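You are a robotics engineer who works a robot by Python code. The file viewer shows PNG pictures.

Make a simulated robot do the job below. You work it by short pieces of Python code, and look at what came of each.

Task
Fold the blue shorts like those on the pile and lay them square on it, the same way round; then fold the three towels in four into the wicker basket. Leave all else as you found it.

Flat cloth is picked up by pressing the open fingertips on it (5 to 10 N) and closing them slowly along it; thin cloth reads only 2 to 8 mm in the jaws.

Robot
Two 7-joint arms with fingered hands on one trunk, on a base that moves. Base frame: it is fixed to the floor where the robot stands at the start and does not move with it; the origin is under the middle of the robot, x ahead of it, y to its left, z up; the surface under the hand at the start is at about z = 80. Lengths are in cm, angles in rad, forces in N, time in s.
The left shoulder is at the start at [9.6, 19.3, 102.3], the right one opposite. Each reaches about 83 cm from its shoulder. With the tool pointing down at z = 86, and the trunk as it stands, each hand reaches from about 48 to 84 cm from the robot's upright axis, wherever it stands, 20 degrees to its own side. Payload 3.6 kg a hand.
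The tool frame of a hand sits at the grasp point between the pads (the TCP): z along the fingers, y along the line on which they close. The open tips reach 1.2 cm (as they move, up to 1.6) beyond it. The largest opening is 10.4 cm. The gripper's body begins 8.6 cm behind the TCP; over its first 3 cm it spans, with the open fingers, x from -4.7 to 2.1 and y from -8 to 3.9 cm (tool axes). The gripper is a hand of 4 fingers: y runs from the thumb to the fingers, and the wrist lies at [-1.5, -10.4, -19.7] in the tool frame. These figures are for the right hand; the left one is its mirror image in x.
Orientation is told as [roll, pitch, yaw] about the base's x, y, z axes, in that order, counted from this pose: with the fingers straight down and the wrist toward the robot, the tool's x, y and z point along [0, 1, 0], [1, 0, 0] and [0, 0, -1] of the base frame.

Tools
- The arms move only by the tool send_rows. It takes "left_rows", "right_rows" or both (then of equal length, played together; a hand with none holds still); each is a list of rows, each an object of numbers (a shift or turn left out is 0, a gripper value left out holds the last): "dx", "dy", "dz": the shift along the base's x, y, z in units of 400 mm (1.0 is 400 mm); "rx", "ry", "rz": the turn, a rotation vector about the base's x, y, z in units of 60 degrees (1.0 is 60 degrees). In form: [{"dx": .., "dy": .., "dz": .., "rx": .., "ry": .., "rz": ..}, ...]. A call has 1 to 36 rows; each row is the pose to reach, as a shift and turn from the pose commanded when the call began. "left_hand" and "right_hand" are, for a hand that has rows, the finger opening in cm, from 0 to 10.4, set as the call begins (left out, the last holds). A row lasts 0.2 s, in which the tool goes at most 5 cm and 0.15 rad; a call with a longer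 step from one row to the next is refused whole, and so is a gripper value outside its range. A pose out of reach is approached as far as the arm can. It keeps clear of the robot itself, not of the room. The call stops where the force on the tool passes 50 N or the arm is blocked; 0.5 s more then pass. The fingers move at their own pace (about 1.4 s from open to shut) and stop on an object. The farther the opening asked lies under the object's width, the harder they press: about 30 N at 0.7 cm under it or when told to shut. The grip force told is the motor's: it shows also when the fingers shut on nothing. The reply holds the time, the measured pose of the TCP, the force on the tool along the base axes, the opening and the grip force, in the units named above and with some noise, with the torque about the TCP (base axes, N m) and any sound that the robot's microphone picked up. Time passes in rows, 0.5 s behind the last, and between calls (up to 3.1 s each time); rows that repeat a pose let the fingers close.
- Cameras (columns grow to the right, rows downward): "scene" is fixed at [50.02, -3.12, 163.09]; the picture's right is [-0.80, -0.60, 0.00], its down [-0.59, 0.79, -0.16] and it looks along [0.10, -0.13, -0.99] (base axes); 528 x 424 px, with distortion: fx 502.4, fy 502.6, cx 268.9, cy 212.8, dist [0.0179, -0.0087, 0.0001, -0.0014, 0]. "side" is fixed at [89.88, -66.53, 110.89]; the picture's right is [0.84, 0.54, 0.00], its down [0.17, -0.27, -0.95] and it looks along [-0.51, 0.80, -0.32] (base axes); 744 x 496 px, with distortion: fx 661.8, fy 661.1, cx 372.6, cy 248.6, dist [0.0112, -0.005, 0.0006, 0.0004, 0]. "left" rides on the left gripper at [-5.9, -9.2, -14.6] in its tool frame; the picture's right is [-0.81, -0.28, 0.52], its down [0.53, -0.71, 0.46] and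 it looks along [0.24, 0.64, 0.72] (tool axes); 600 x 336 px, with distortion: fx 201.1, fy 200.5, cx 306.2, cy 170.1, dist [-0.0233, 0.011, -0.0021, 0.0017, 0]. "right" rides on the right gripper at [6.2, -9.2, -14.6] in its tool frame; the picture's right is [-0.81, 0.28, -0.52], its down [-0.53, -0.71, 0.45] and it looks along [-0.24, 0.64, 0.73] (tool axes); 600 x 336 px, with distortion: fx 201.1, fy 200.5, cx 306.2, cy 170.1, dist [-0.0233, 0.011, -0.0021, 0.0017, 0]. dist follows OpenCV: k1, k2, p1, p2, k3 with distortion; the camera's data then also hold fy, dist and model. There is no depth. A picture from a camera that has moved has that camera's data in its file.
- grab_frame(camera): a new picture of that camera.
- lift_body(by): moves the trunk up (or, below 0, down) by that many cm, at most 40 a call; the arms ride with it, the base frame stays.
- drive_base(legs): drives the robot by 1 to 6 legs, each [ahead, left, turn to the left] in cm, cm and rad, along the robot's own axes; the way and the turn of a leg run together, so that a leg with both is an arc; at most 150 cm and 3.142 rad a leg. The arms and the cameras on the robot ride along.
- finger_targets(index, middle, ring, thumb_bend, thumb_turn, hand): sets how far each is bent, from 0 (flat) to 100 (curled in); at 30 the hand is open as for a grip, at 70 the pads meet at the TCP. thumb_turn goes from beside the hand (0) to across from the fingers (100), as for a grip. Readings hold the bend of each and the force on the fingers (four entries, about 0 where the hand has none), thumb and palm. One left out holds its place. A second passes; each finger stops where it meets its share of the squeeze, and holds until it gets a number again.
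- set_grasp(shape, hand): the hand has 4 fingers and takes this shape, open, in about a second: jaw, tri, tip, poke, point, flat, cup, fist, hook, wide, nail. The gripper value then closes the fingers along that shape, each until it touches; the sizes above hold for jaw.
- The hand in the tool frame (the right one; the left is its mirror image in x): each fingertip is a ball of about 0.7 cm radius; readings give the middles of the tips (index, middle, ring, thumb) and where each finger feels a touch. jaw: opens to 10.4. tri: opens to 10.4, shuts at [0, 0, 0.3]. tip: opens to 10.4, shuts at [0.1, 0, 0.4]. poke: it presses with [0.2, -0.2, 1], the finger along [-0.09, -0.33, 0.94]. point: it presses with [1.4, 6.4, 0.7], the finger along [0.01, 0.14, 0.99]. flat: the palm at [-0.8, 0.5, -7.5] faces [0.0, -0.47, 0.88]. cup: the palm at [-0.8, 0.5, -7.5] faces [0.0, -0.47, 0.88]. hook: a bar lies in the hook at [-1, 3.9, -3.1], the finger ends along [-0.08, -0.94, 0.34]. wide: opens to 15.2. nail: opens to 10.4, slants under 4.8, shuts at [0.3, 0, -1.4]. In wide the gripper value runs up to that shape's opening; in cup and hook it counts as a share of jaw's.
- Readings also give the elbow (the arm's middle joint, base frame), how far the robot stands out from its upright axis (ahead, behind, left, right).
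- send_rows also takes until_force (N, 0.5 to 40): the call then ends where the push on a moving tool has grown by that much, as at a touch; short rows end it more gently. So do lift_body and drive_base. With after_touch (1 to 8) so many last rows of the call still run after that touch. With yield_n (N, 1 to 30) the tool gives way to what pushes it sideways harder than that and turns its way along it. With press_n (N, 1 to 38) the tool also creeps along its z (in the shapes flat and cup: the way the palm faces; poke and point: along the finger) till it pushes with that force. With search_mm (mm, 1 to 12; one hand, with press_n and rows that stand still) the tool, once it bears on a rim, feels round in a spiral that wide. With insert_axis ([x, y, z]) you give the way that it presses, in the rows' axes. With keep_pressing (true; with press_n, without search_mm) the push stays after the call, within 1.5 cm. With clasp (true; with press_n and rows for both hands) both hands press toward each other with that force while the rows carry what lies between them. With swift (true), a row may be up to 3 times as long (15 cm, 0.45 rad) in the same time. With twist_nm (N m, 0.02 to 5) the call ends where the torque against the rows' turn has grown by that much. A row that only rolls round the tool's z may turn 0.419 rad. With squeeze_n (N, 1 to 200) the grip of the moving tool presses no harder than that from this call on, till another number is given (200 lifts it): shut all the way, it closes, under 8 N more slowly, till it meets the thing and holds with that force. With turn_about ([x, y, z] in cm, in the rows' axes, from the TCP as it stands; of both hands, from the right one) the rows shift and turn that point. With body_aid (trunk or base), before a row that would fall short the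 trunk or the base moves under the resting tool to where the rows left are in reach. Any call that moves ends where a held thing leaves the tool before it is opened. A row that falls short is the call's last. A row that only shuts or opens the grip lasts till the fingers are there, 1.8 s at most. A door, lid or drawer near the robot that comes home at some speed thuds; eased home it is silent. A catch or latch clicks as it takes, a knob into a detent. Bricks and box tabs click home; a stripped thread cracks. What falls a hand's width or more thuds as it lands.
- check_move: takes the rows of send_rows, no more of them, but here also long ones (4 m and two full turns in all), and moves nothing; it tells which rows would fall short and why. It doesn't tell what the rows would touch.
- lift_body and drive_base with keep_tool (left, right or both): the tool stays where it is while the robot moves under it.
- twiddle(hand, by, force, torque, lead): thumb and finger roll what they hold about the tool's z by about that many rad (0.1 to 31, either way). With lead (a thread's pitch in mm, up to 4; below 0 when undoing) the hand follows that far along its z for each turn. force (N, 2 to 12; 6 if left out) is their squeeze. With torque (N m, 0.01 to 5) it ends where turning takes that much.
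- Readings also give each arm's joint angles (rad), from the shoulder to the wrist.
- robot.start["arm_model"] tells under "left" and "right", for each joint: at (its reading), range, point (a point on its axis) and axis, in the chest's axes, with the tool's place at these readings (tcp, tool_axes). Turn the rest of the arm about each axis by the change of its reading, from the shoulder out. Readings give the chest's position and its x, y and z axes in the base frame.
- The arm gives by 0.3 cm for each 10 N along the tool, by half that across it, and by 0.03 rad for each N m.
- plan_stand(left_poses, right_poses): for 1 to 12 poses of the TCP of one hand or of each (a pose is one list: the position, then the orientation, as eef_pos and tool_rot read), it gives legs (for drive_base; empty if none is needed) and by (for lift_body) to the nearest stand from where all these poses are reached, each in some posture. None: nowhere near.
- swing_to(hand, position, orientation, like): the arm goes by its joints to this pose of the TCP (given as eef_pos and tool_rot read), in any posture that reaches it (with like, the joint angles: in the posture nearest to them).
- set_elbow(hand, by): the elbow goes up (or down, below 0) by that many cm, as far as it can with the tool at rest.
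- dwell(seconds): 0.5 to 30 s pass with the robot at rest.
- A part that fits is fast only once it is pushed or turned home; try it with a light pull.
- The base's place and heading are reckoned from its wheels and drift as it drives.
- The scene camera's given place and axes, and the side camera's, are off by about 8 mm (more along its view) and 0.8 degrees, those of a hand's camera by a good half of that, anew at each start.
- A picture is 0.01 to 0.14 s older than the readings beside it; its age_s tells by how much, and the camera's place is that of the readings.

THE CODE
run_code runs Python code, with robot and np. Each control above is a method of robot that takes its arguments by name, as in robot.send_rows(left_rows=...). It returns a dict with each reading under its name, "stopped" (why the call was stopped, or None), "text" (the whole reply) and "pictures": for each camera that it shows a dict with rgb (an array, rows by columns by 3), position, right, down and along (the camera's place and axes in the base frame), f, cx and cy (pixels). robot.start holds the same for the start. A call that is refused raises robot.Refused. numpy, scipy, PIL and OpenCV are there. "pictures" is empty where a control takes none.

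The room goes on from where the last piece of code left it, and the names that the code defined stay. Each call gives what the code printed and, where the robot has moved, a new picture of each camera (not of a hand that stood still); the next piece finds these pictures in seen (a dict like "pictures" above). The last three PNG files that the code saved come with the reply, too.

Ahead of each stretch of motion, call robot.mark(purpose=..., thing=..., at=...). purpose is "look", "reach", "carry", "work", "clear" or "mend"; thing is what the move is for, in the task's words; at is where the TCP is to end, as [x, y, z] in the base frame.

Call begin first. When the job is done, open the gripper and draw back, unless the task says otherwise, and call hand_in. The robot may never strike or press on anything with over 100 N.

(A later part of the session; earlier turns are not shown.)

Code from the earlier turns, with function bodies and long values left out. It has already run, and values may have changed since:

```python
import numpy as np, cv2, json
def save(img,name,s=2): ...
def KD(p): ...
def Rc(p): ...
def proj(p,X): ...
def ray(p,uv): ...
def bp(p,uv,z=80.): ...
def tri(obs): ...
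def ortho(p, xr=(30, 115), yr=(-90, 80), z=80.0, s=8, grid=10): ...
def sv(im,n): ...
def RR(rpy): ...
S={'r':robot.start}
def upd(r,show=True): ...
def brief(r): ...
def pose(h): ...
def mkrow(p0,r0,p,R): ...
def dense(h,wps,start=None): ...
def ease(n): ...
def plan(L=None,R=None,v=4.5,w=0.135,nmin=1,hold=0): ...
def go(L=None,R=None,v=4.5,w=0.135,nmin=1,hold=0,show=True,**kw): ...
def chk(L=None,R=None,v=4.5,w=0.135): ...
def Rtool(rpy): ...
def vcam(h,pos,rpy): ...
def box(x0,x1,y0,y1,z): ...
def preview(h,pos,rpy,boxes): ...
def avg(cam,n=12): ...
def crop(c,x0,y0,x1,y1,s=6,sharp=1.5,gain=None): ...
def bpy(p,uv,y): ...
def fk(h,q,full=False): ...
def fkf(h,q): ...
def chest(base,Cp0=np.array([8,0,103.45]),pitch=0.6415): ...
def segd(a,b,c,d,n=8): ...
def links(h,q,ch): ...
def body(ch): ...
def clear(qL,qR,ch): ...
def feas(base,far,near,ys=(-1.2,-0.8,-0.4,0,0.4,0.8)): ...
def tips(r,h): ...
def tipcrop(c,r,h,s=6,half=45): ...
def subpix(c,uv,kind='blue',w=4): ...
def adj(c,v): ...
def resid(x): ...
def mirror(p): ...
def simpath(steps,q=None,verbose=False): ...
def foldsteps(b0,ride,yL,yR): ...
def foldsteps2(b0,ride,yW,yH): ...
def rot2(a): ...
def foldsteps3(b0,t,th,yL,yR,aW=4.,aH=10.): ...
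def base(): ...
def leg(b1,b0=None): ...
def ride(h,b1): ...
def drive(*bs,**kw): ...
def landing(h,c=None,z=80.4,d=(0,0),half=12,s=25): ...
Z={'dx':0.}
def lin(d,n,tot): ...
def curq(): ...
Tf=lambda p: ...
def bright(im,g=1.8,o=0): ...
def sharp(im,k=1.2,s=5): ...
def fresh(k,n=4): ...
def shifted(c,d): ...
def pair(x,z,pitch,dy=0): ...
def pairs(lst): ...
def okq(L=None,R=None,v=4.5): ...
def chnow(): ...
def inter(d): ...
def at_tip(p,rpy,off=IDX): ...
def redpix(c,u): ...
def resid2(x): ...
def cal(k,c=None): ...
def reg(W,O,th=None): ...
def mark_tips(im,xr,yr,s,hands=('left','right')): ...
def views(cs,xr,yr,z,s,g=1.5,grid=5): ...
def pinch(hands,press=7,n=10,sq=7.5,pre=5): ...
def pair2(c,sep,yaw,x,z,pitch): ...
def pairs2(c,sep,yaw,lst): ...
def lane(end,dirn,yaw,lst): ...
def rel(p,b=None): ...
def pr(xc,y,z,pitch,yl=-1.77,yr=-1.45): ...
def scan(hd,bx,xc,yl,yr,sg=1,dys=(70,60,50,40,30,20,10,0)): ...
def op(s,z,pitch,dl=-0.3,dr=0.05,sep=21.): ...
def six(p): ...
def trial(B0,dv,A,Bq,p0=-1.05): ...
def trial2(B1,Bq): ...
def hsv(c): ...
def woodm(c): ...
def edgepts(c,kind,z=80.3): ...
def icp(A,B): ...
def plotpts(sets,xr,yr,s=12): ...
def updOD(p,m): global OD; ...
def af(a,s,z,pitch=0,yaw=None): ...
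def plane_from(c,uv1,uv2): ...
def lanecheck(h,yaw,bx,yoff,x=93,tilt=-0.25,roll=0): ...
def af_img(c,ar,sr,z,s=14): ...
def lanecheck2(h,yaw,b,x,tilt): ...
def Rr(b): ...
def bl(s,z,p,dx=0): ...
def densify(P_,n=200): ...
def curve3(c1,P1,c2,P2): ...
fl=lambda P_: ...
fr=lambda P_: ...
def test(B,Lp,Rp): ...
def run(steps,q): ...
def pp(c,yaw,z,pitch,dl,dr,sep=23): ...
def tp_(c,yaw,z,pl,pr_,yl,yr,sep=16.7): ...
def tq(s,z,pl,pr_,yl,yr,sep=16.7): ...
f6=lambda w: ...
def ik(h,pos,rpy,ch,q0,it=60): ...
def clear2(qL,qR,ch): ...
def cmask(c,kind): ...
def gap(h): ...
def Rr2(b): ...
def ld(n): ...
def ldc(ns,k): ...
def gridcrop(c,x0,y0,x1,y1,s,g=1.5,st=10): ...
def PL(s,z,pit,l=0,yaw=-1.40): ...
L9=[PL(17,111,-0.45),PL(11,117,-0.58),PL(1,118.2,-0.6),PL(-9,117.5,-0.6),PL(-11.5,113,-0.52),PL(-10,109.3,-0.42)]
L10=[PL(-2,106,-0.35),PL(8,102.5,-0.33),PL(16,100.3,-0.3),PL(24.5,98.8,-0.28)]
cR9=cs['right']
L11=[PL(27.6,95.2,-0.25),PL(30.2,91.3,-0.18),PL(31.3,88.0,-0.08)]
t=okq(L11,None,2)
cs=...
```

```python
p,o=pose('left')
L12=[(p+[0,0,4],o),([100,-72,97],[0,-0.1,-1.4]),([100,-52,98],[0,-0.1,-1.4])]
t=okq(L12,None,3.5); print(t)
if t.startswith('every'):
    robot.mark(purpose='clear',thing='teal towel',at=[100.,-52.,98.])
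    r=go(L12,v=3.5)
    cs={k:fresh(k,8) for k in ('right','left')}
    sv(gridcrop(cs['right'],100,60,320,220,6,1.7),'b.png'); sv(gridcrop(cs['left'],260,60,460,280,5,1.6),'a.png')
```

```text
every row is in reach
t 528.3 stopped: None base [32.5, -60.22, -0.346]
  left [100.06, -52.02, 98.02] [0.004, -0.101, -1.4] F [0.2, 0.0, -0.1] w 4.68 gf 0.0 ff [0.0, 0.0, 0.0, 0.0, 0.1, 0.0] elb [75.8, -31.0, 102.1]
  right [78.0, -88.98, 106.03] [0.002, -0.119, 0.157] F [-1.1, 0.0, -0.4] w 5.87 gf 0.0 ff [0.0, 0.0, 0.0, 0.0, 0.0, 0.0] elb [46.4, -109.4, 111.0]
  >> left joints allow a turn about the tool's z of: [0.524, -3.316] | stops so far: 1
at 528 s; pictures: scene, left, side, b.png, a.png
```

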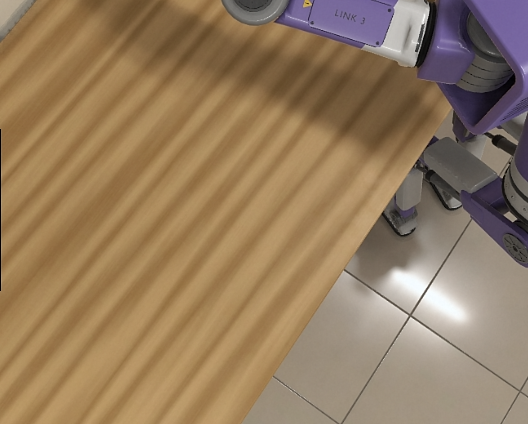

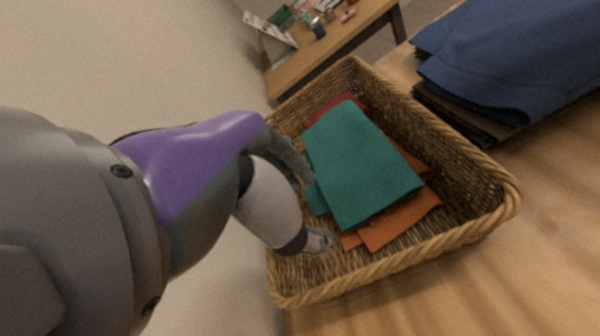

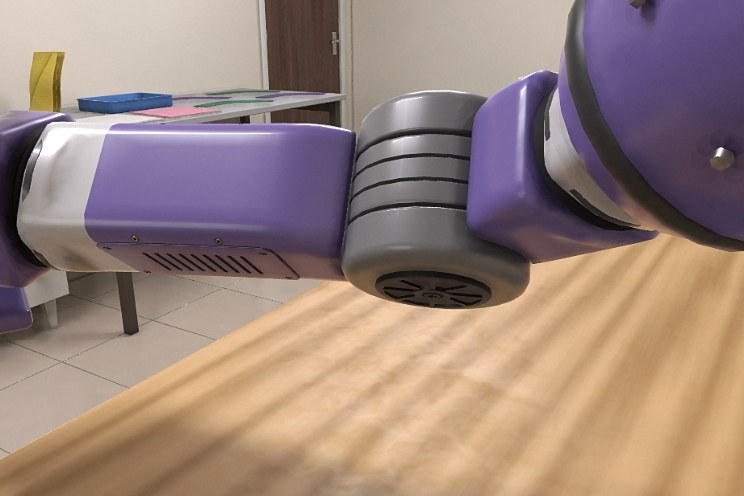

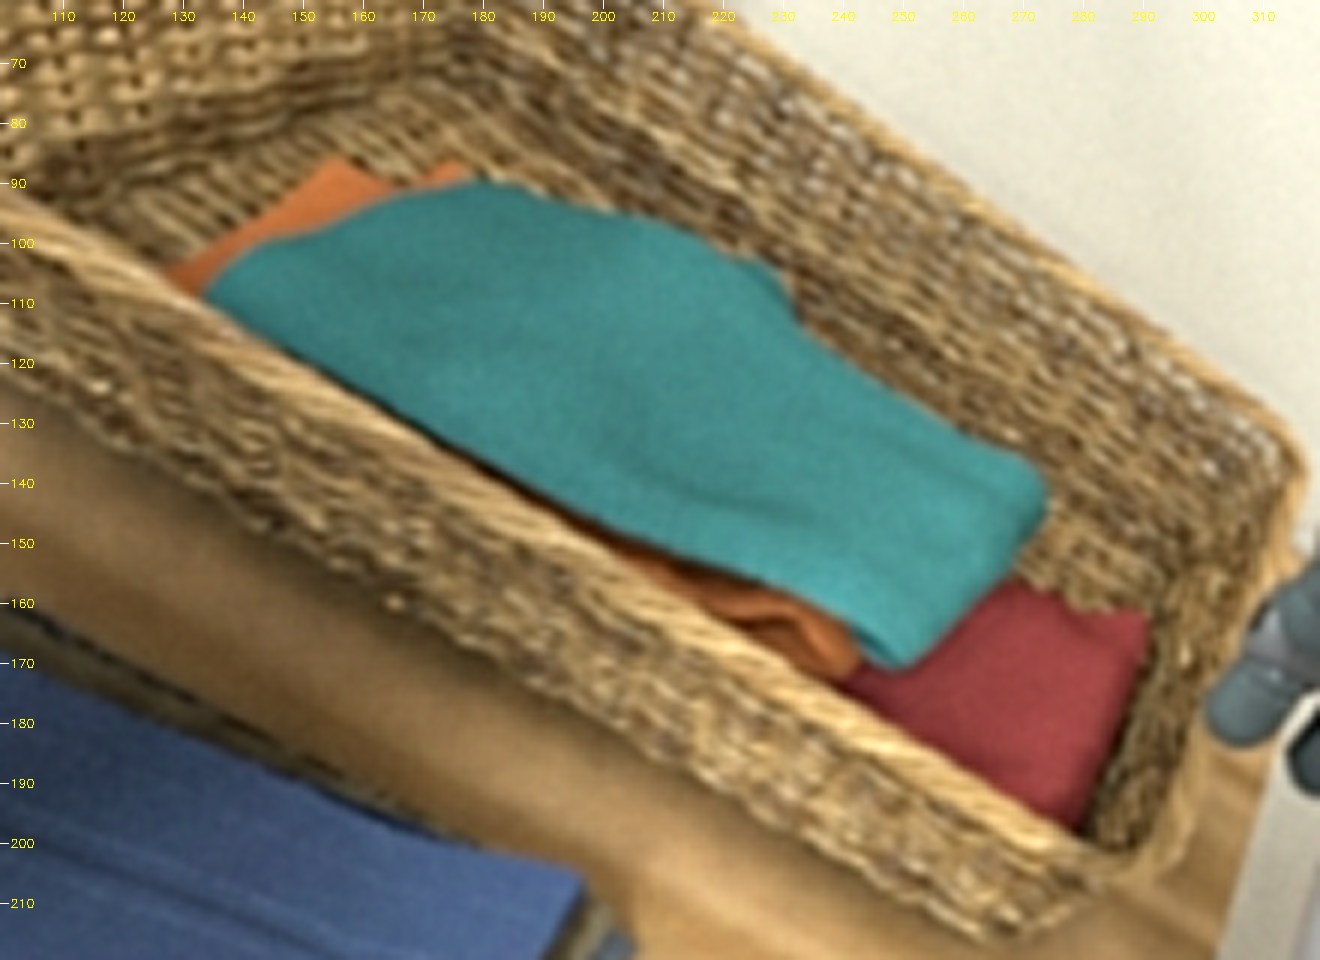

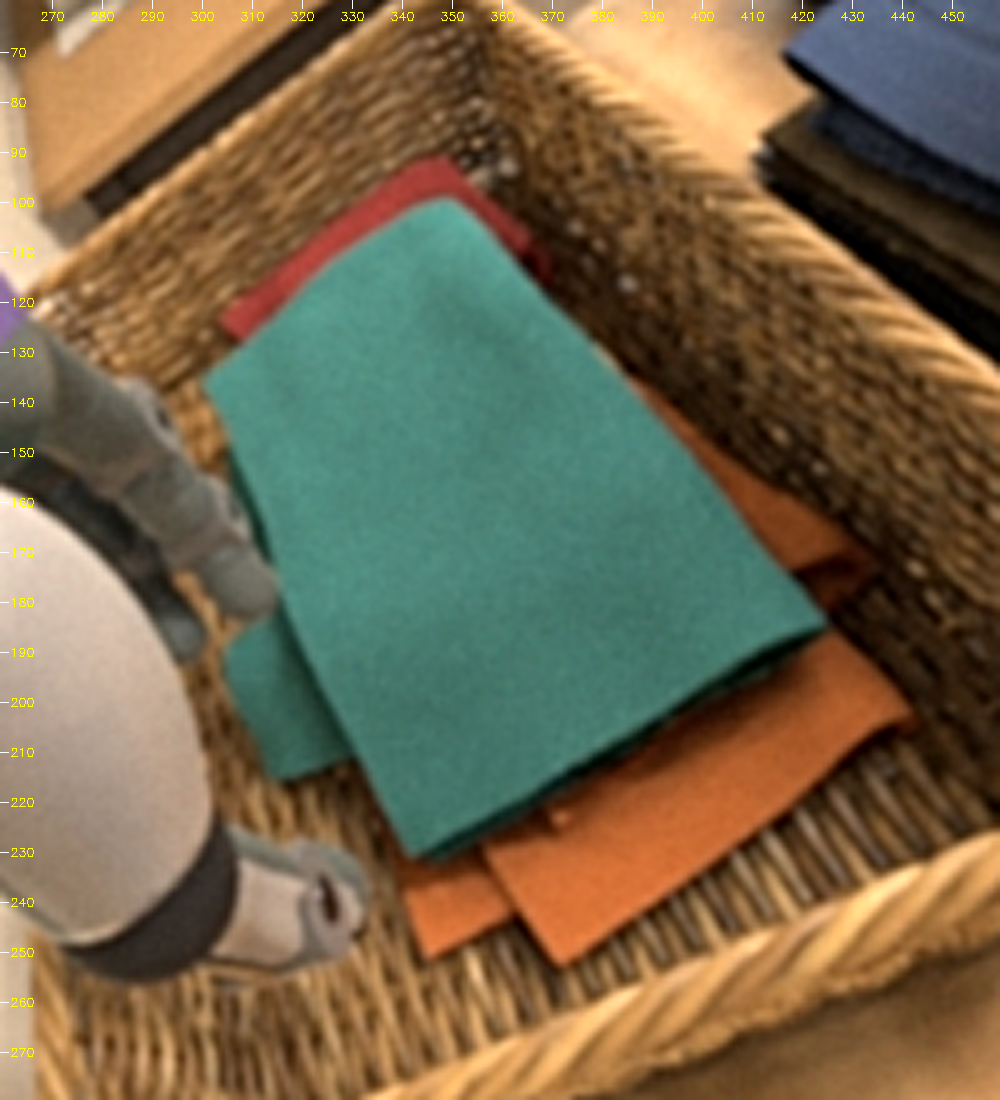

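```python
cL10=cs['left']; cR10=cs['right']
for nm,uv in [('stray corner',(314,215)),('stray bend',(304,190)),('stray in',(330,211)),('top far corner',(343,231)),('top near corner',(425,185)),('fold far',(300,136)),('fold near',(350,99)),('or far1',(345,251)),('or far2',(372,252)),('or near low',(442,204)),('or near top',(434,173))]:
    print(nm,[bp(cL10,[uv],z)[0].round(1).tolist() for z in(81.2,82.5,84,86)])
for nm,a,b in [('top far',(343,231),(180,89)),('top near',(425,185),(133,108)),('or far2',(372,252),(155,86)),('or far1',(345,251),(175,86)),('fold far',(300,136),(273,139)),('fold near',(350,99),(249,170)),('stray bend',(304,190),(226,104))]:
    X,e=tri([(cL10,a),(cR10,b)]); print(nm,X.round(1),e)
sv(gridcrop(cL10,280,140,390,260,10,1.9),'a.png')
sv(np.hstack([views([cL10],(84,116),(-92,-46),84.5,16,1.6),views([cL10],(84,116),(-76,-46),81.5,16,1.6)]),'b.png')
```

```text
stray corner [[108.9, -61.0, 81.2], [108.2, -60.2, 82.5], [107.4, -59.3, 84.0], [106.3, -58.1, 86.0]]
stray bend [[110.6, -67.6, 81.2], [109.8, -66.5, 82.5], [108.9, -65.3, 84.0], [107.7, -63.7, 86.0]]
stray in [[105.5, -60.6, 81.2], [105.0, -59.8, 82.5], [104.3, -58.9, 84.0], [103.5, -57.7, 86.0]]
top far corner [[103.9, -56.2, 81.2], [103.4, -55.6, 82.5], [102.8, -54.9, 84.0], [102.1, -54.1, 86.0]]
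top near corner [[89.8, -58.9, 81.2], [89.9, -58.2, 82.5], [90.0, -57.4, 84.0], [90.2, -56.3, 86.0]]
fold far [[110.3, -85.4, 81.2], [109.6, -83.6, 82.5], [108.7, -81.5, 84.0], [107.5, -78.7, 86.0]]
fold near [[94.7, -88.4, 81.2], [94.6, -86.5, 82.5], [94.5, -84.2, 84.0], [94.3, -81.2, 86.0]]
or far1 [[104.2, -53.0, 81.2], [103.7, -52.6, 82.5], [103.1, -52.1, 84.0], [102.4, -51.4, 86.0]]
or far2 [[100.2, -51.8, 81.2], [99.9, -51.4, 82.5], [99.5, -51.0, 84.0], [99.0, -50.4, 86.0]]
or near low [[89.2, -55.3, 81.2], [89.3, -54.8, 82.5], [89.5, -54.2, 84.0], [89.7, -53.3, 86.0]]
or near top [[87.9, -60.2, 81.2], [88.1, -59.5, 82.5], [88.3, -58.6, 84.0], [88.6, -57.4, 86.0]]
top far [103.2 -55.4  83. ] [array([0.1, 0. ]), array([ 0.1, -0. ])]
top near [ 90.1 -57.2  84.3] [array([-0.3, -0.1]), array([-0.3,  0. ])]
or far2 [100.1 -51.7  81.7] [array([-0.2, -0.1]), array([-0.2,  0. ])]
or far1 [104.3 -53.   81.5] [array([-0.8, -0.3]), array([-0.5,  0.1])]
fold far [107.9 -79.5  85.4] [array([-0.1, -0. ]), array([-0.1,  0. ])]
fold near [ 94.3 -80.8  86.2] [array([0.5, 0.1]), array([ 0.5, -0.3])]
stray bend [108.3 -64.7  84.5] [array([1.5, 0.4]), array([ 1. , -0.6])]
at 528 s; pictures: a.png, b.png
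```

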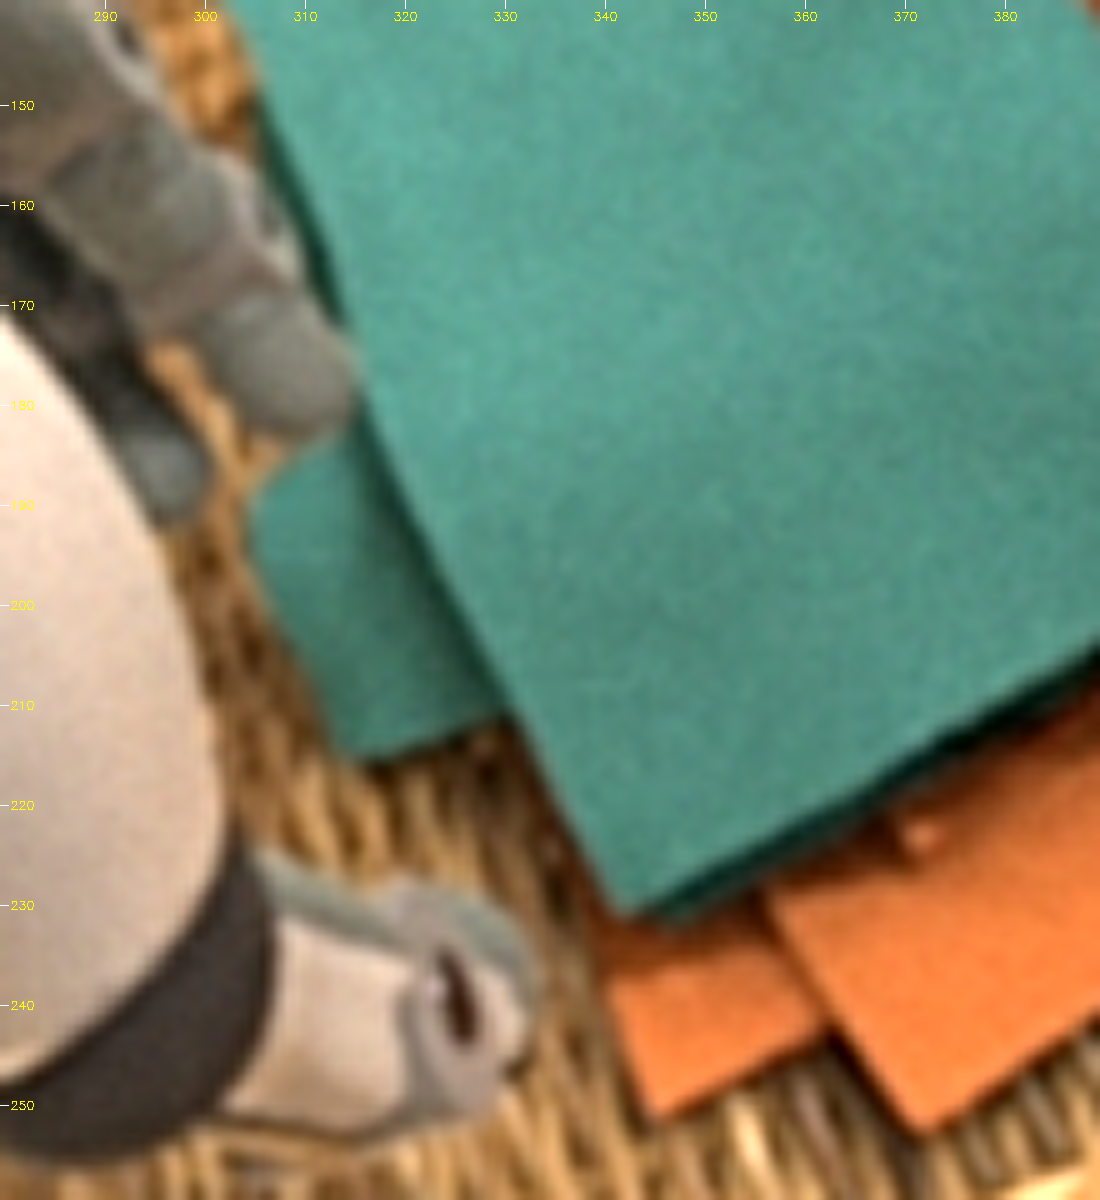

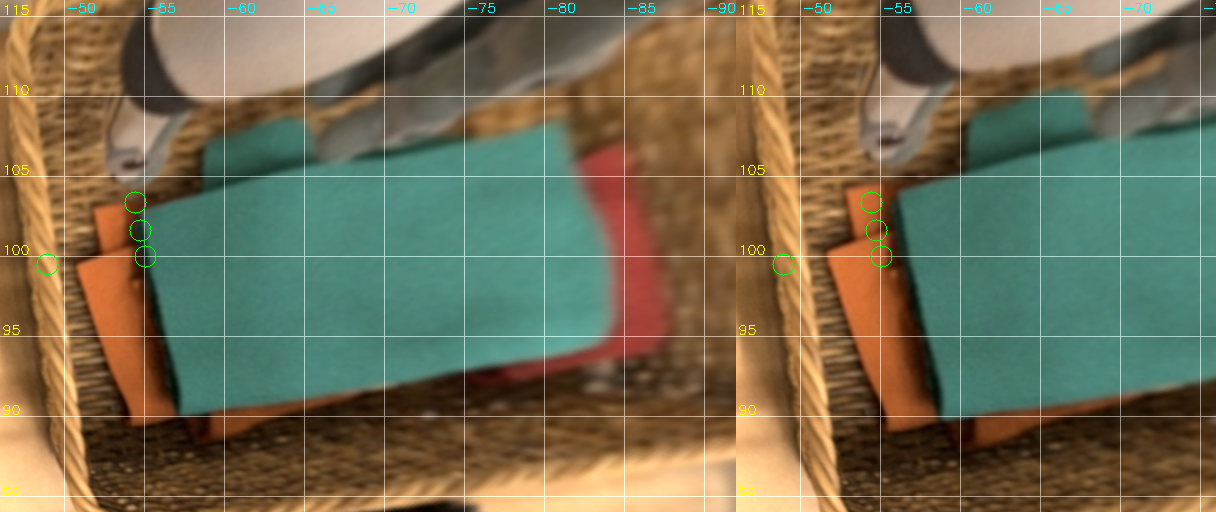

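```python
o=[0,0.08,-1.1]
L13=[([104,-58,94],[0,0.0,-1.22]),([106.7,-61.7,88],o),([106.8,-62,82.9],o)]
t=okq(L13+[([105.6,-57,82.3],o),([105.6,-57,88],o)],None,2.5); print(t)
T=Rtool(o)
for pt in [(4.7,-8,-8.6),(-2.1,-8,-8.6),(4.7,3.9,-8.6),(4.7,5,-4.5),(4.7,-8,-11.6)]:
    print(pt,(np.array([106.8,-62,82.3])+T@pt).round(1),(np.array([105.6,-57,82.3])+T@pt).round(1))
sv(np.hstack([views([cL10],(96,120),(-76,-44),90,16,1.6),views([cR10],(96,120),(-76,-44),90,16,1.6)]),'b.png')
```

```text
every row is in reach
(4.7, -8, -8.6) [107.7 -53.4  91.5] [106.5 -48.4  91.5]
(-2.1, -8, -8.6) [101.6 -56.5  91.5] [100.4 -51.5  91.5]
(4.7, 3.9, -8.6) [113.1 -63.9  90.6] [111.9 -58.9  90.6]
(4.7, 5, -4.5) [113.4 -64.6  86.4] [112.2 -59.6  86.4]
(4.7, -8, -11.6) [107.8 -53.6  94.5] [106.6 -48.6  94.5]
at 528 s; pictures: scene, side, b.png
```

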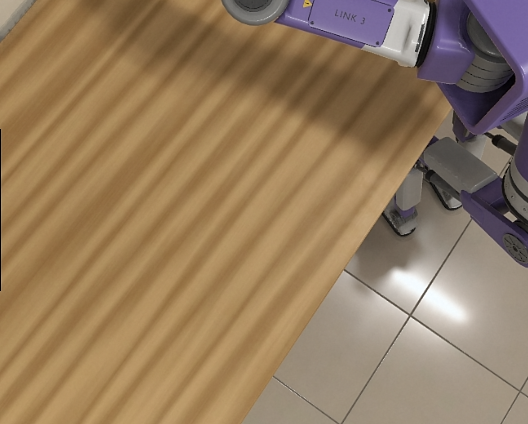

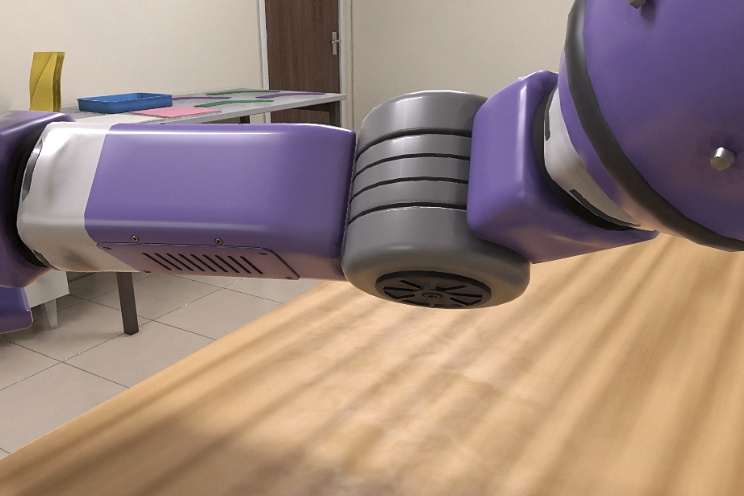

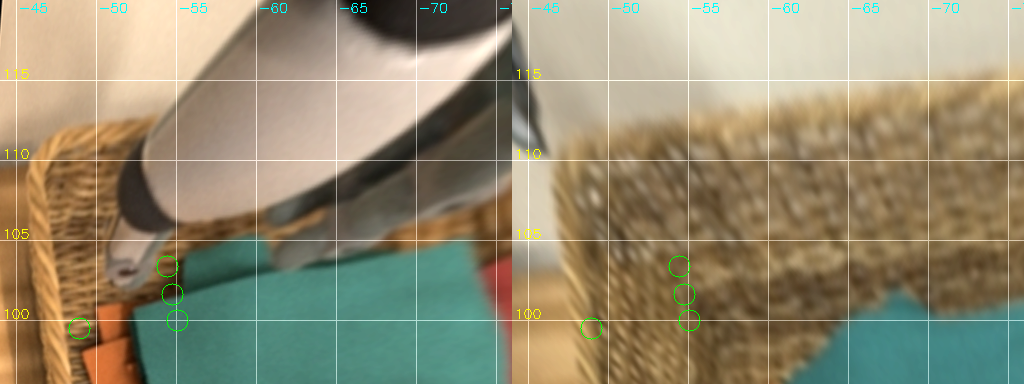

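```python
for o in ([0.2,0.03,-1.42],[-0.2,0.03,-1.42]):
    T=Rtool(o); print(o,'tool z',T[:,2].round(2))
    for pt in [(4.7,-8,-8.6),(-2.1,-8,-8.6),(4.7,3.9,-8.6),(4.7,5,-4.5),(-2.4,4,-4.5),(-0.6,0.7,0.4),(1.1,0.7,0.4),(2.7,0.8,0),(0,-0.8,0.3)]:
        print(pt,(np.array([107.2,-62.2,82.4])+T@pt).round(1),(np.array([105.9,-57.3,82.4])+T@pt).round(1))
    print(okq([([104,-58,94],[o[0]/2,0,-1.41]),([107,-62,88],o),([107.2,-62.2,82.4],o),([105.9,-57.3,82.4],o),([105.9,-57.3,88],o)],None,2.5))
```

```text
[0.2, 0.03, -1.42] tool z [ 0.19  0.06 -0.98]
(4.7, -8, -8.6) [108.9 -54.1  92. ] [107.6 -49.2  92. ]
(-2.1, -8, -8.6) [102.3 -55.1  90.6] [101.  -50.2  90.6]
(4.7, 3.9, -8.6) [110.7 -65.9  91.6] [109.4 -61.   91.6]
(4.7, 5, -4.5) [111.6 -66.7  87.6] [110.3 -61.8  87.6]
(-2.4, 4, -4.5) [104.6 -66.8  86.2] [103.3 -61.9  86.2]
(-0.6, 0.7, 0.4) [106.8 -63.   81.9] [105.5 -58.1  81.9]
(1.1, 0.7, 0.4) [108.4 -62.7  82.2] [107.1 -57.8  82.2]
(2.7, 0.8, 0) [109.9 -62.6  82.9] [108.6 -57.7  82.9]
(0, -0.8, 0.3) [107.1 -61.4  82.1] [105.8 -56.5  82.1]
every row is in reach
[-0.2, 0.03, -1.42] tool z [-0.2  -0.   -0.98]
(4.7, -8, -8.6) [112.3 -53.6  90.1] [111.  -48.7  90.1]
(-2.1, -8, -8.6) [105.7 -54.6  91.5] [104.4 -49.7  91.5]
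(4.7, 3.9, -8.6) [114.1 -65.3  89.8] [112.8 -60.4  89.8]
(4.7, 5, -4.5) [113.4 -66.4  85.7] [112.1 -61.5  85.7]
(-2.4, 4, -4.5) [106.4 -66.5  87.2] [105.1 -61.6  87.2]
(-0.6, 0.7, 0.4) [106.6 -63.   82.1] [105.3 -58.1  82.1]
(1.1, 0.7, 0.4) [108.3 -62.7  81.8] [107.  -57.8  81.8]
(2.7, 0.8, 0) [109.9 -62.6  81.8] [108.6 -57.7  81.8]
(0, -0.8, 0.3) [107.  -61.4  82.1] [105.7 -56.5  82.1]
left hand would fall short: row 8, 9, 10, 11, 12, 13, 14, 15, 16, 17, 18, 19, 20, 21 (row 8: the arm is stretched; short by 1.8 cm and 0.017 rad; no clear posture reaches the last pose from here; it does with the base 10.0 cm ahea
at 528 s; pictures: scene, side
```

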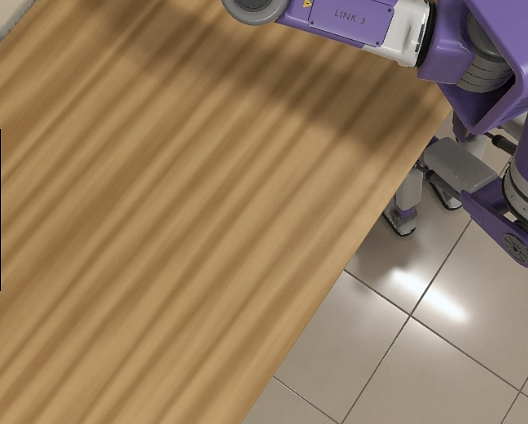

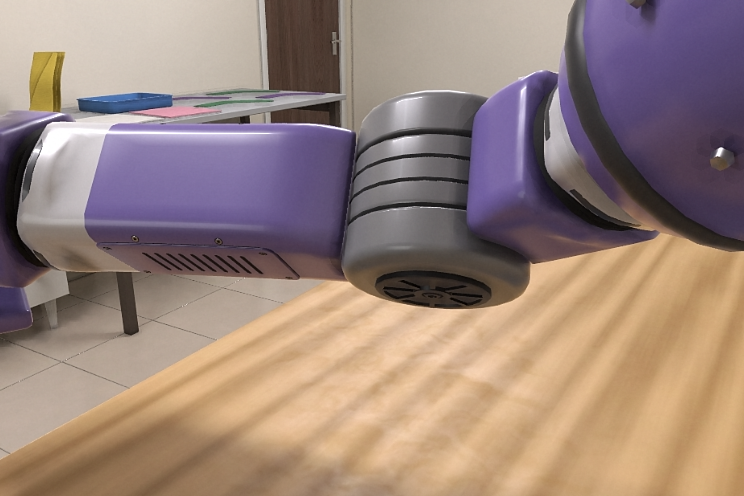

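```python
o=[0.25,0.03,-1.42]
L13=[([103.5,-57.5,94.5],[0.15,-0.02,-1.41]),([106.5,-61.6,89.5],o),([107.1,-62.2,85.8],o)]
t=okq(L13+[([107.1,-62.2,82.3],o),([105.9,-57.3,82.3],o)],None,2.8); print(t)
if t.startswith('every'):
    robot.mark(purpose='mend',thing="teal towel (draw its stray corner to the others)",at=[107.1,-62.2,82.4])
    r=go(L13,v=2.8,left_hand=0.4)
    r=go([([107.1,-62.2,82.2],o)],v=0.8,until_force=3)
    print(tips(S['r'],'left').round(1))
    cs={k:fresh(k,5) for k in ('right','left')}
    sv(gridcrop(cs['right'],100,40,320,200,6,1.7),'b.png'); sv(gridcrop(cs['left'],200,80,480,336,4,1.6),'a.png')
```

```text
every row is in reach
t 530.5 stopped: None base [32.5, -60.22, -0.346]
  left [107.04, -62.21, 85.8] [0.246, 0.028, -1.419] F [0.1, -0.2, 0.1] w 0.54 gf 0.0 ff [0.1, 0.0, 0.0, 0.1, 0.0, 0.1] elb [78.3, -38.4, 98.3]
  right [78.0, -88.96, 106.04] [0.002, -0.119, 0.157] F [-0.9, 0.3, -0.6] w 5.87 gf 0.2 ff [0.1, 0.0, 0.0, 0.1, 0.0, 0.0] elb [46.4, -109.4, 111.0]
  >> left joints allow a turn about the tool's z of: [0.349, -2.967] | stops so far: 1
t 533.0 stopped: stopped in row 7 (left hand): the force on the tool changed by as much as was asked; the commanded pose now lies on the row's line, as far along as the tool got base [32.5, -60.22, -0.346]
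  left [107.08, -62.27, 82.48] [0.246, 0.028, -1.419] F [0.3, -0.2, 1.5] w 0.25 gf 0.0 ff [0.0, 0.0, 0.0, 0.0, 0.0, 0.0] elb [78.0, -38.2, 96.6]
  right [77.99, -88.97, 106.04] [0.002, -0.119, 0.157] F [-1.1, 0.1, -0.8] w 5.87 gf 0.0 ff [0.0, 0.0, 0.0, 0.1, 0.0, 0.0] elb [46.4, -109.4, 111.0]
  >> left joints allow a turn about the tool's z of: [0.524, -2.967] | stops so far: 1 | stopped in row 7 (left hand): the force on the tool changed by as much as was asked; the commanded pose now lies on the row's line, as far along as the tool got
[[106.8 -63.1  81.9]
 [108.4 -62.9  82.3]
 [109.9 -62.7  83.1]
 [107.  -61.3  82.2]]
at 533 s; pictures: scene, left, side, b.png, a.png
```

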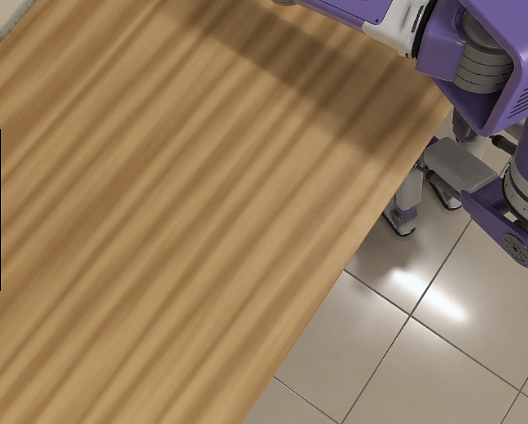

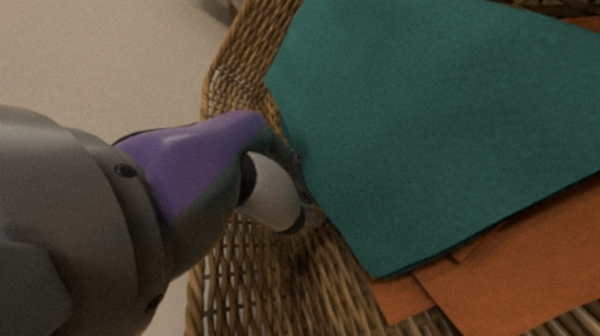

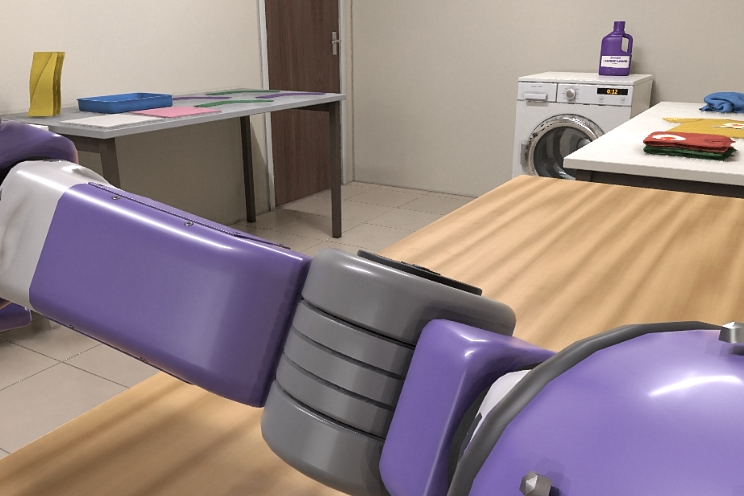

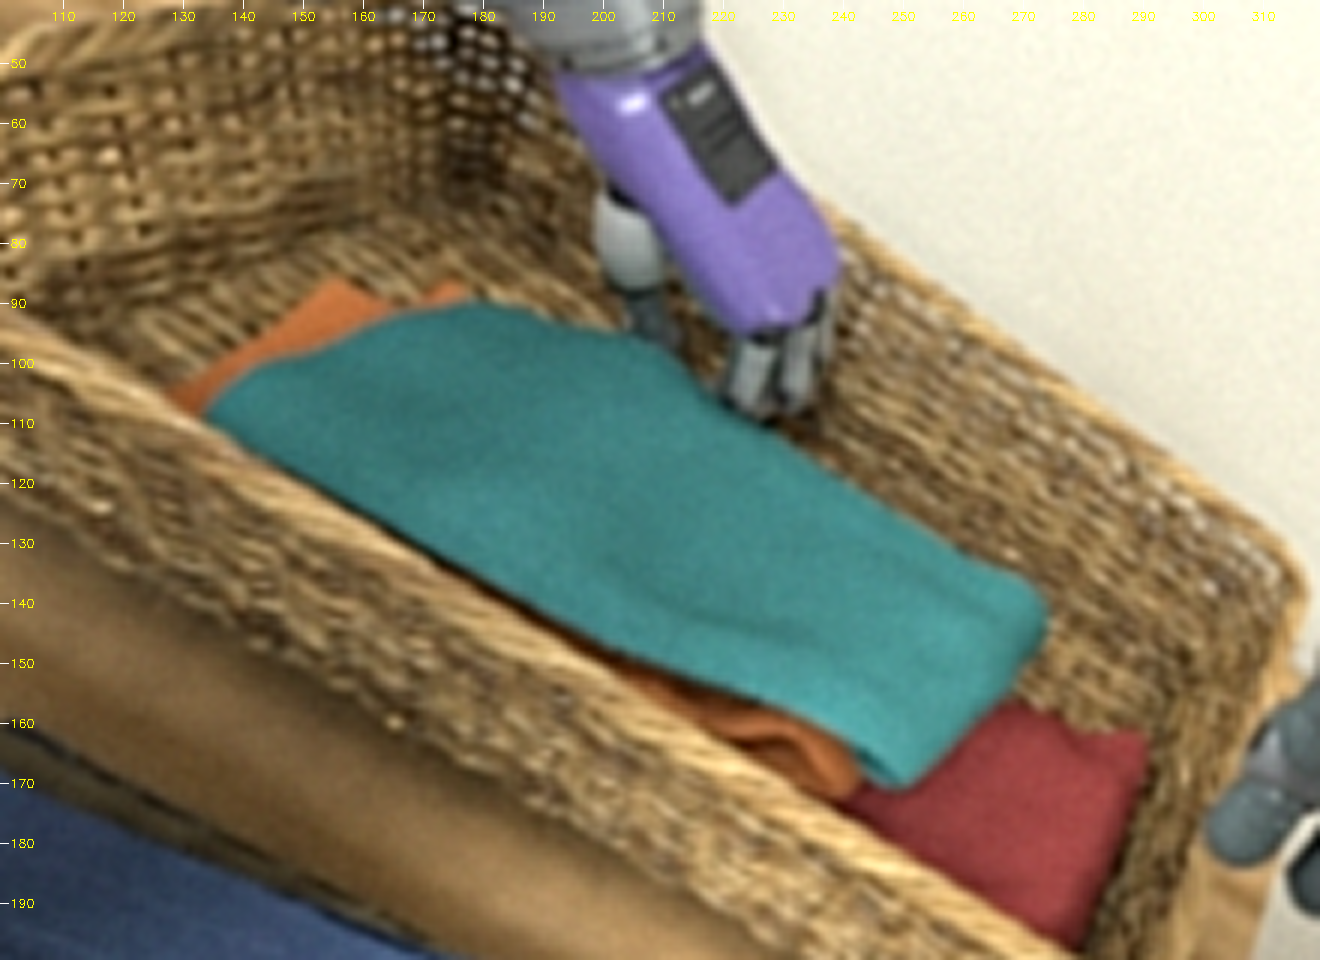

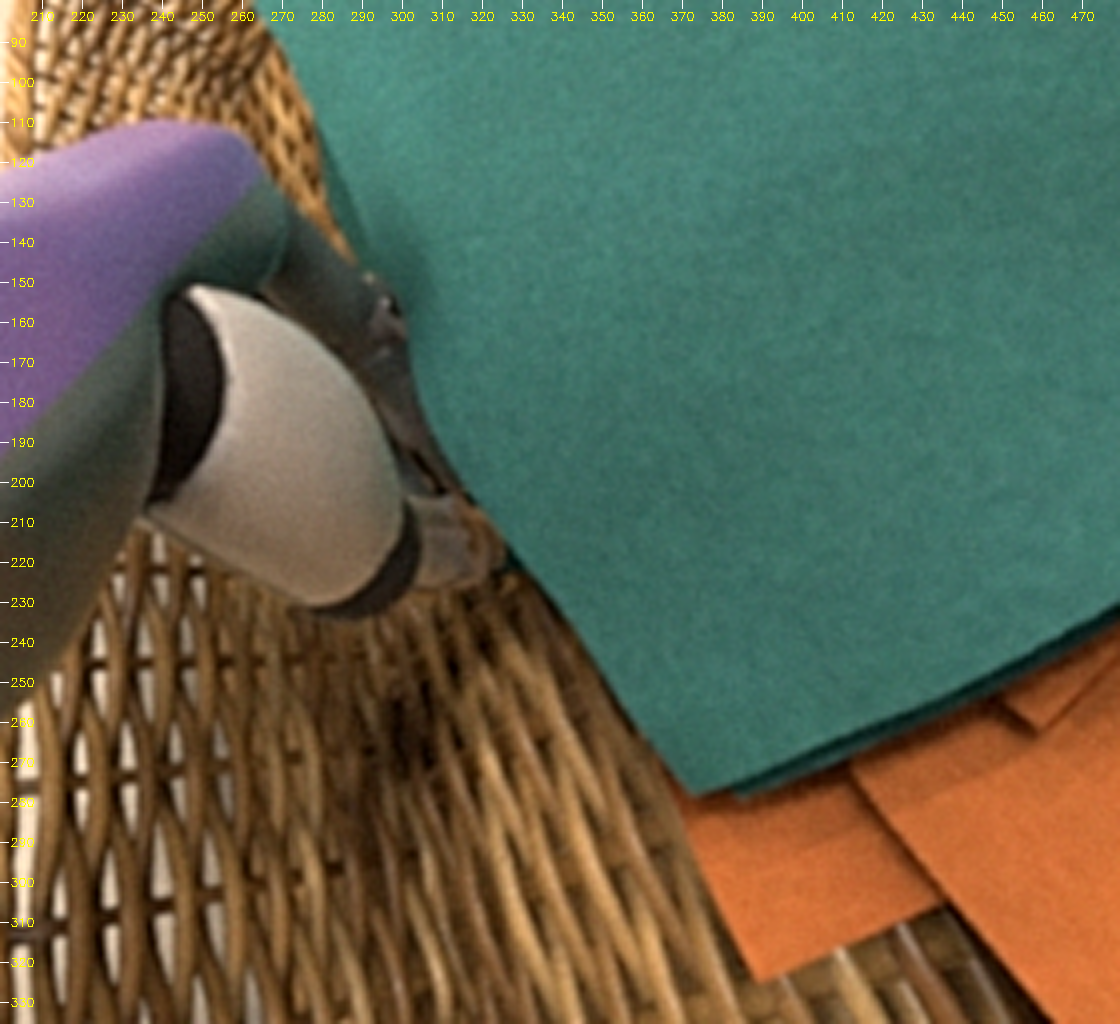

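```python
print(proj(cs['left'],np.array([[108.9,-61,81.2],[105.5,-60.6,81.2],[106.8,-63.1,81.2]])).round())
robot.mark(purpose='mend',thing="teal towel (draw its stray corner to the others)",at=[106.1,-57.2,82.4])
rows=[dict(Z) for _ in range(2)]+[{'dx':-1.0*s/40,'dy':5.2*s/40} for s in ease(8)]
r=upd(robot.send_rows(left_rows=rows,press_n=3))
print(tips(S['r'],'left').round(1))
cs={k:fresh(k,5) for k in ('right','left')}
sv(gridcrop(cs['right'],100,40,320,200,6,1.7),'b.png'); sv(gridcrop(cs['left'],200,80,480,336,4,1.6),'a.png')
```

```text
[[309. 227.]
 [337. 217.]
 [320. 197.]]
t 535.5 stopped: None base [32.5, -60.22, -0.346]
  left [106.1, -57.02, 82.36] [0.246, 0.028, -1.419] F [-0.4, -0.7, 1.7] w 0.29 gf 0.1 ff [0.0, 0.1, 0.1, 0.1, 0.1, 0.0] elb [76.6, -34.0, 96.0]
  right [77.99, -88.98, 106.04] [0.002, -0.119, 0.157] F [-1.2, 0.3, -0.4] w 5.87 gf 0.0 ff [0.0, 0.1, 0.1, 0.0, 0.0, 0.0] elb [46.4, -109.4, 111.0]
  >> left joints allow a turn about the tool's z of: [0.698, -3.316] | stops so far: 1
[[105.8 -57.8  81.8]
 [107.4 -57.7  82.2]
 [108.9 -57.5  83. ]
 [106.  -56.   82.1]]
at 535 s; pictures: scene, left, side, b.png, a.png
```

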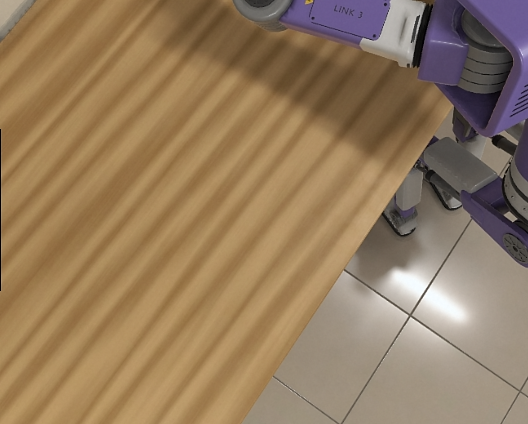

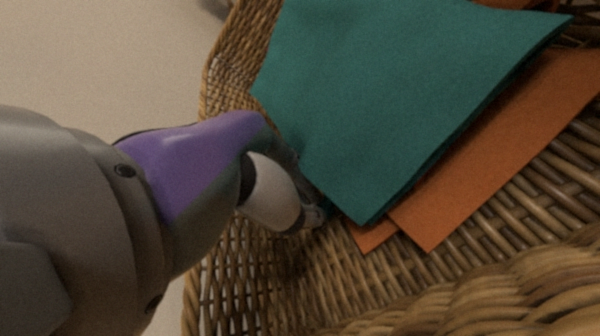

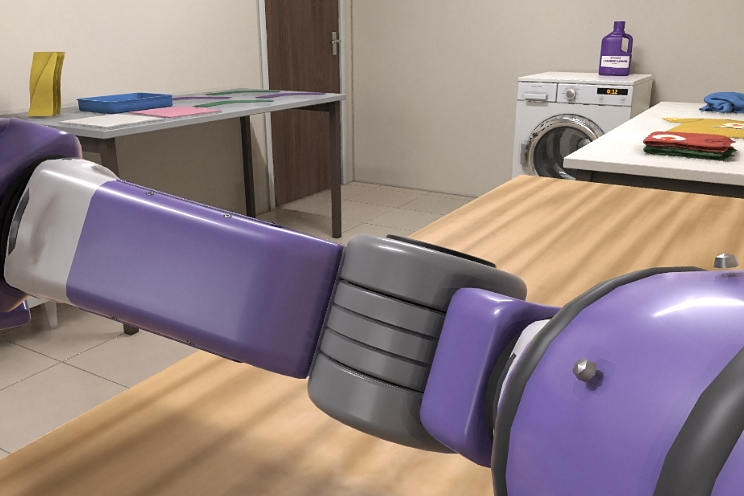

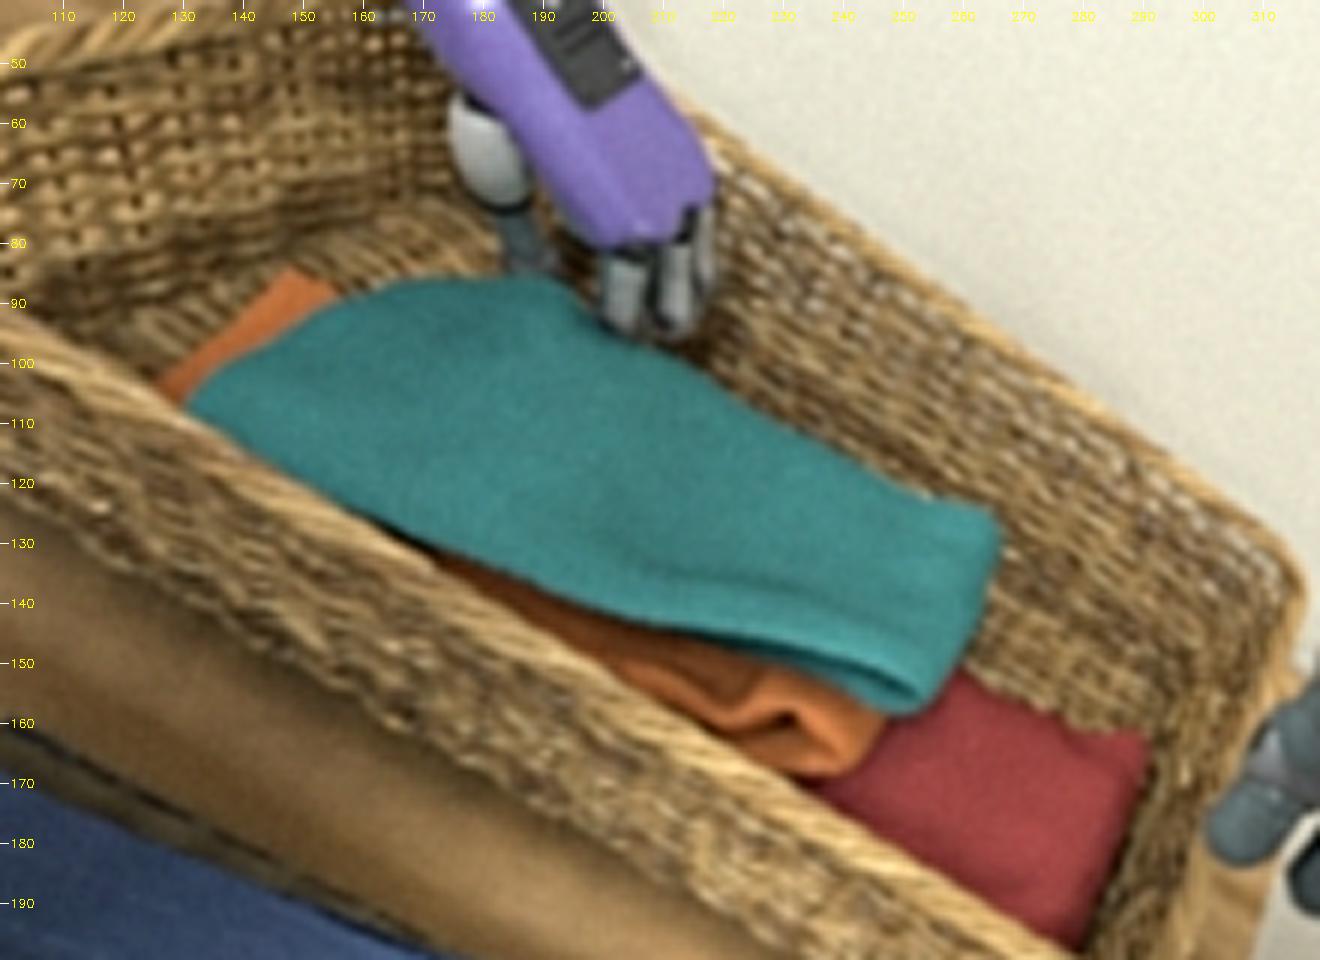

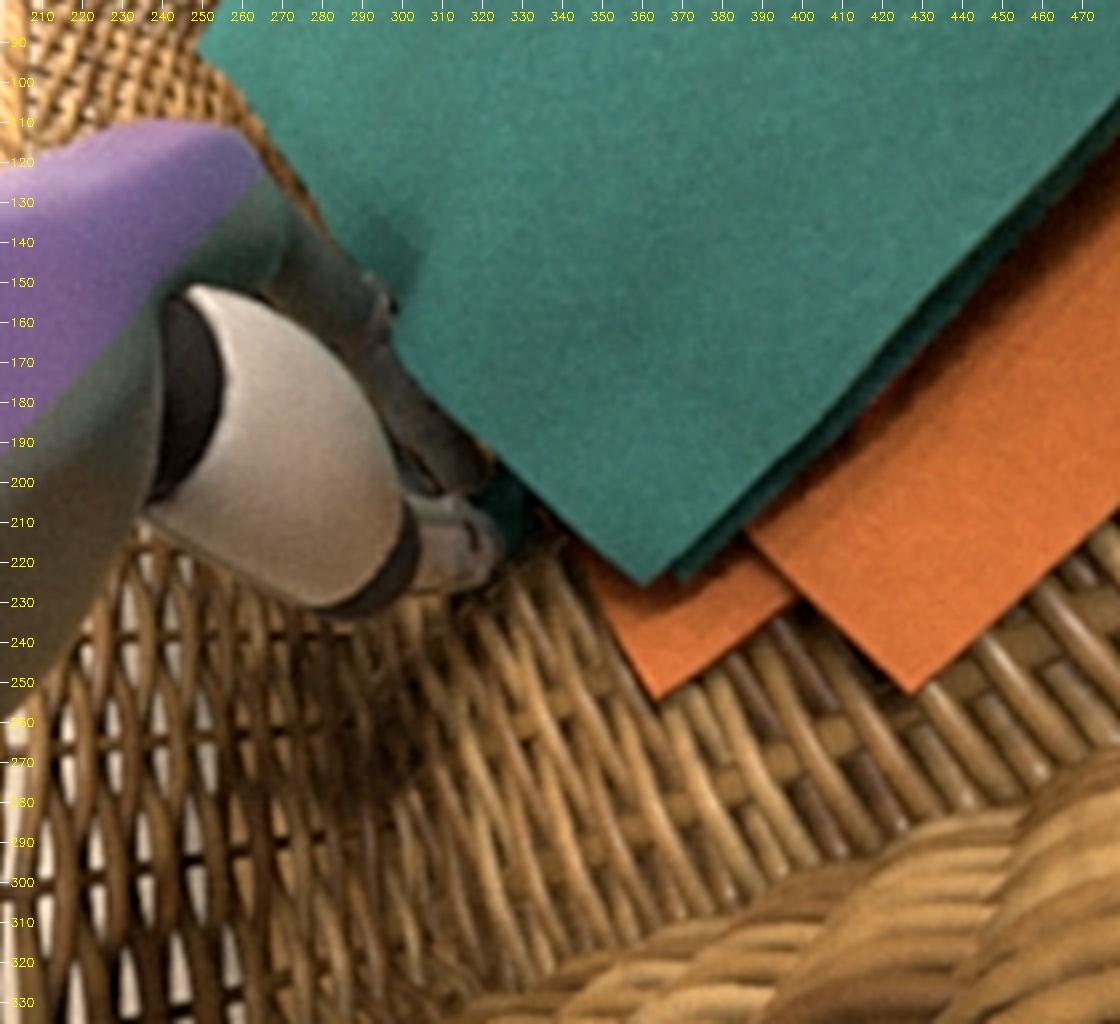

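```python
p,o=pose('left')
L14=[(p+[0.4,0,2.5],o),(p+[-0.3,0,7.5],o),([102,-53,97],[0.05,-0.08,-1.4])]
t=okq(L14,None,2.8); print(t)
if t.startswith('every'):
    robot.mark(purpose='clear',thing='teal towel',at=[102.,-53.,97.])
    r=go(L14,v=2.8)
    cs={k:fresh(k,8) for k in ('right','left')}
    sv(gridcrop(cs['right'],100,60,320,220,6,1.7),'b.png'); sv(gridcrop(cs['left'],270,60,490,290,5,1.6),'a.png')
    sv(np.hstack([views([cs['left']],(84,116),(-92,-46),84,16,1.6),views([cs['right']],(84,116),(-92,-46),84,16,1.6)]),'c.png')
```

```text
every row is in reach
t 537.6 stopped: None base [32.5, -60.22, -0.346]
  left [101.99, -53.0, 96.96] [0.056, -0.08, -1.403] F [0.1, 0.1, -0.1] w 0.29 gf 0.0 ff [0.0, 0.1, 0.0, 0.1, 0.0, 0.0] elb [76.5, -32.4, 102.0]
  right [78.0, -88.96, 106.04] [0.002, -0.119, 0.157] F [-1.3, -0.2, -0.7] w 5.87 gf 0.1 ff [0.0, 0.0, 0.0, 0.0, 0.0, 0.0] elb [46.4, -109.4, 111.0]
  >> left joints allow a turn about the tool's z of: [0.524, -3.316] | stops so far: 1
at 538 s; pictures: scene, left, side, b.png, a.png, c.png
```

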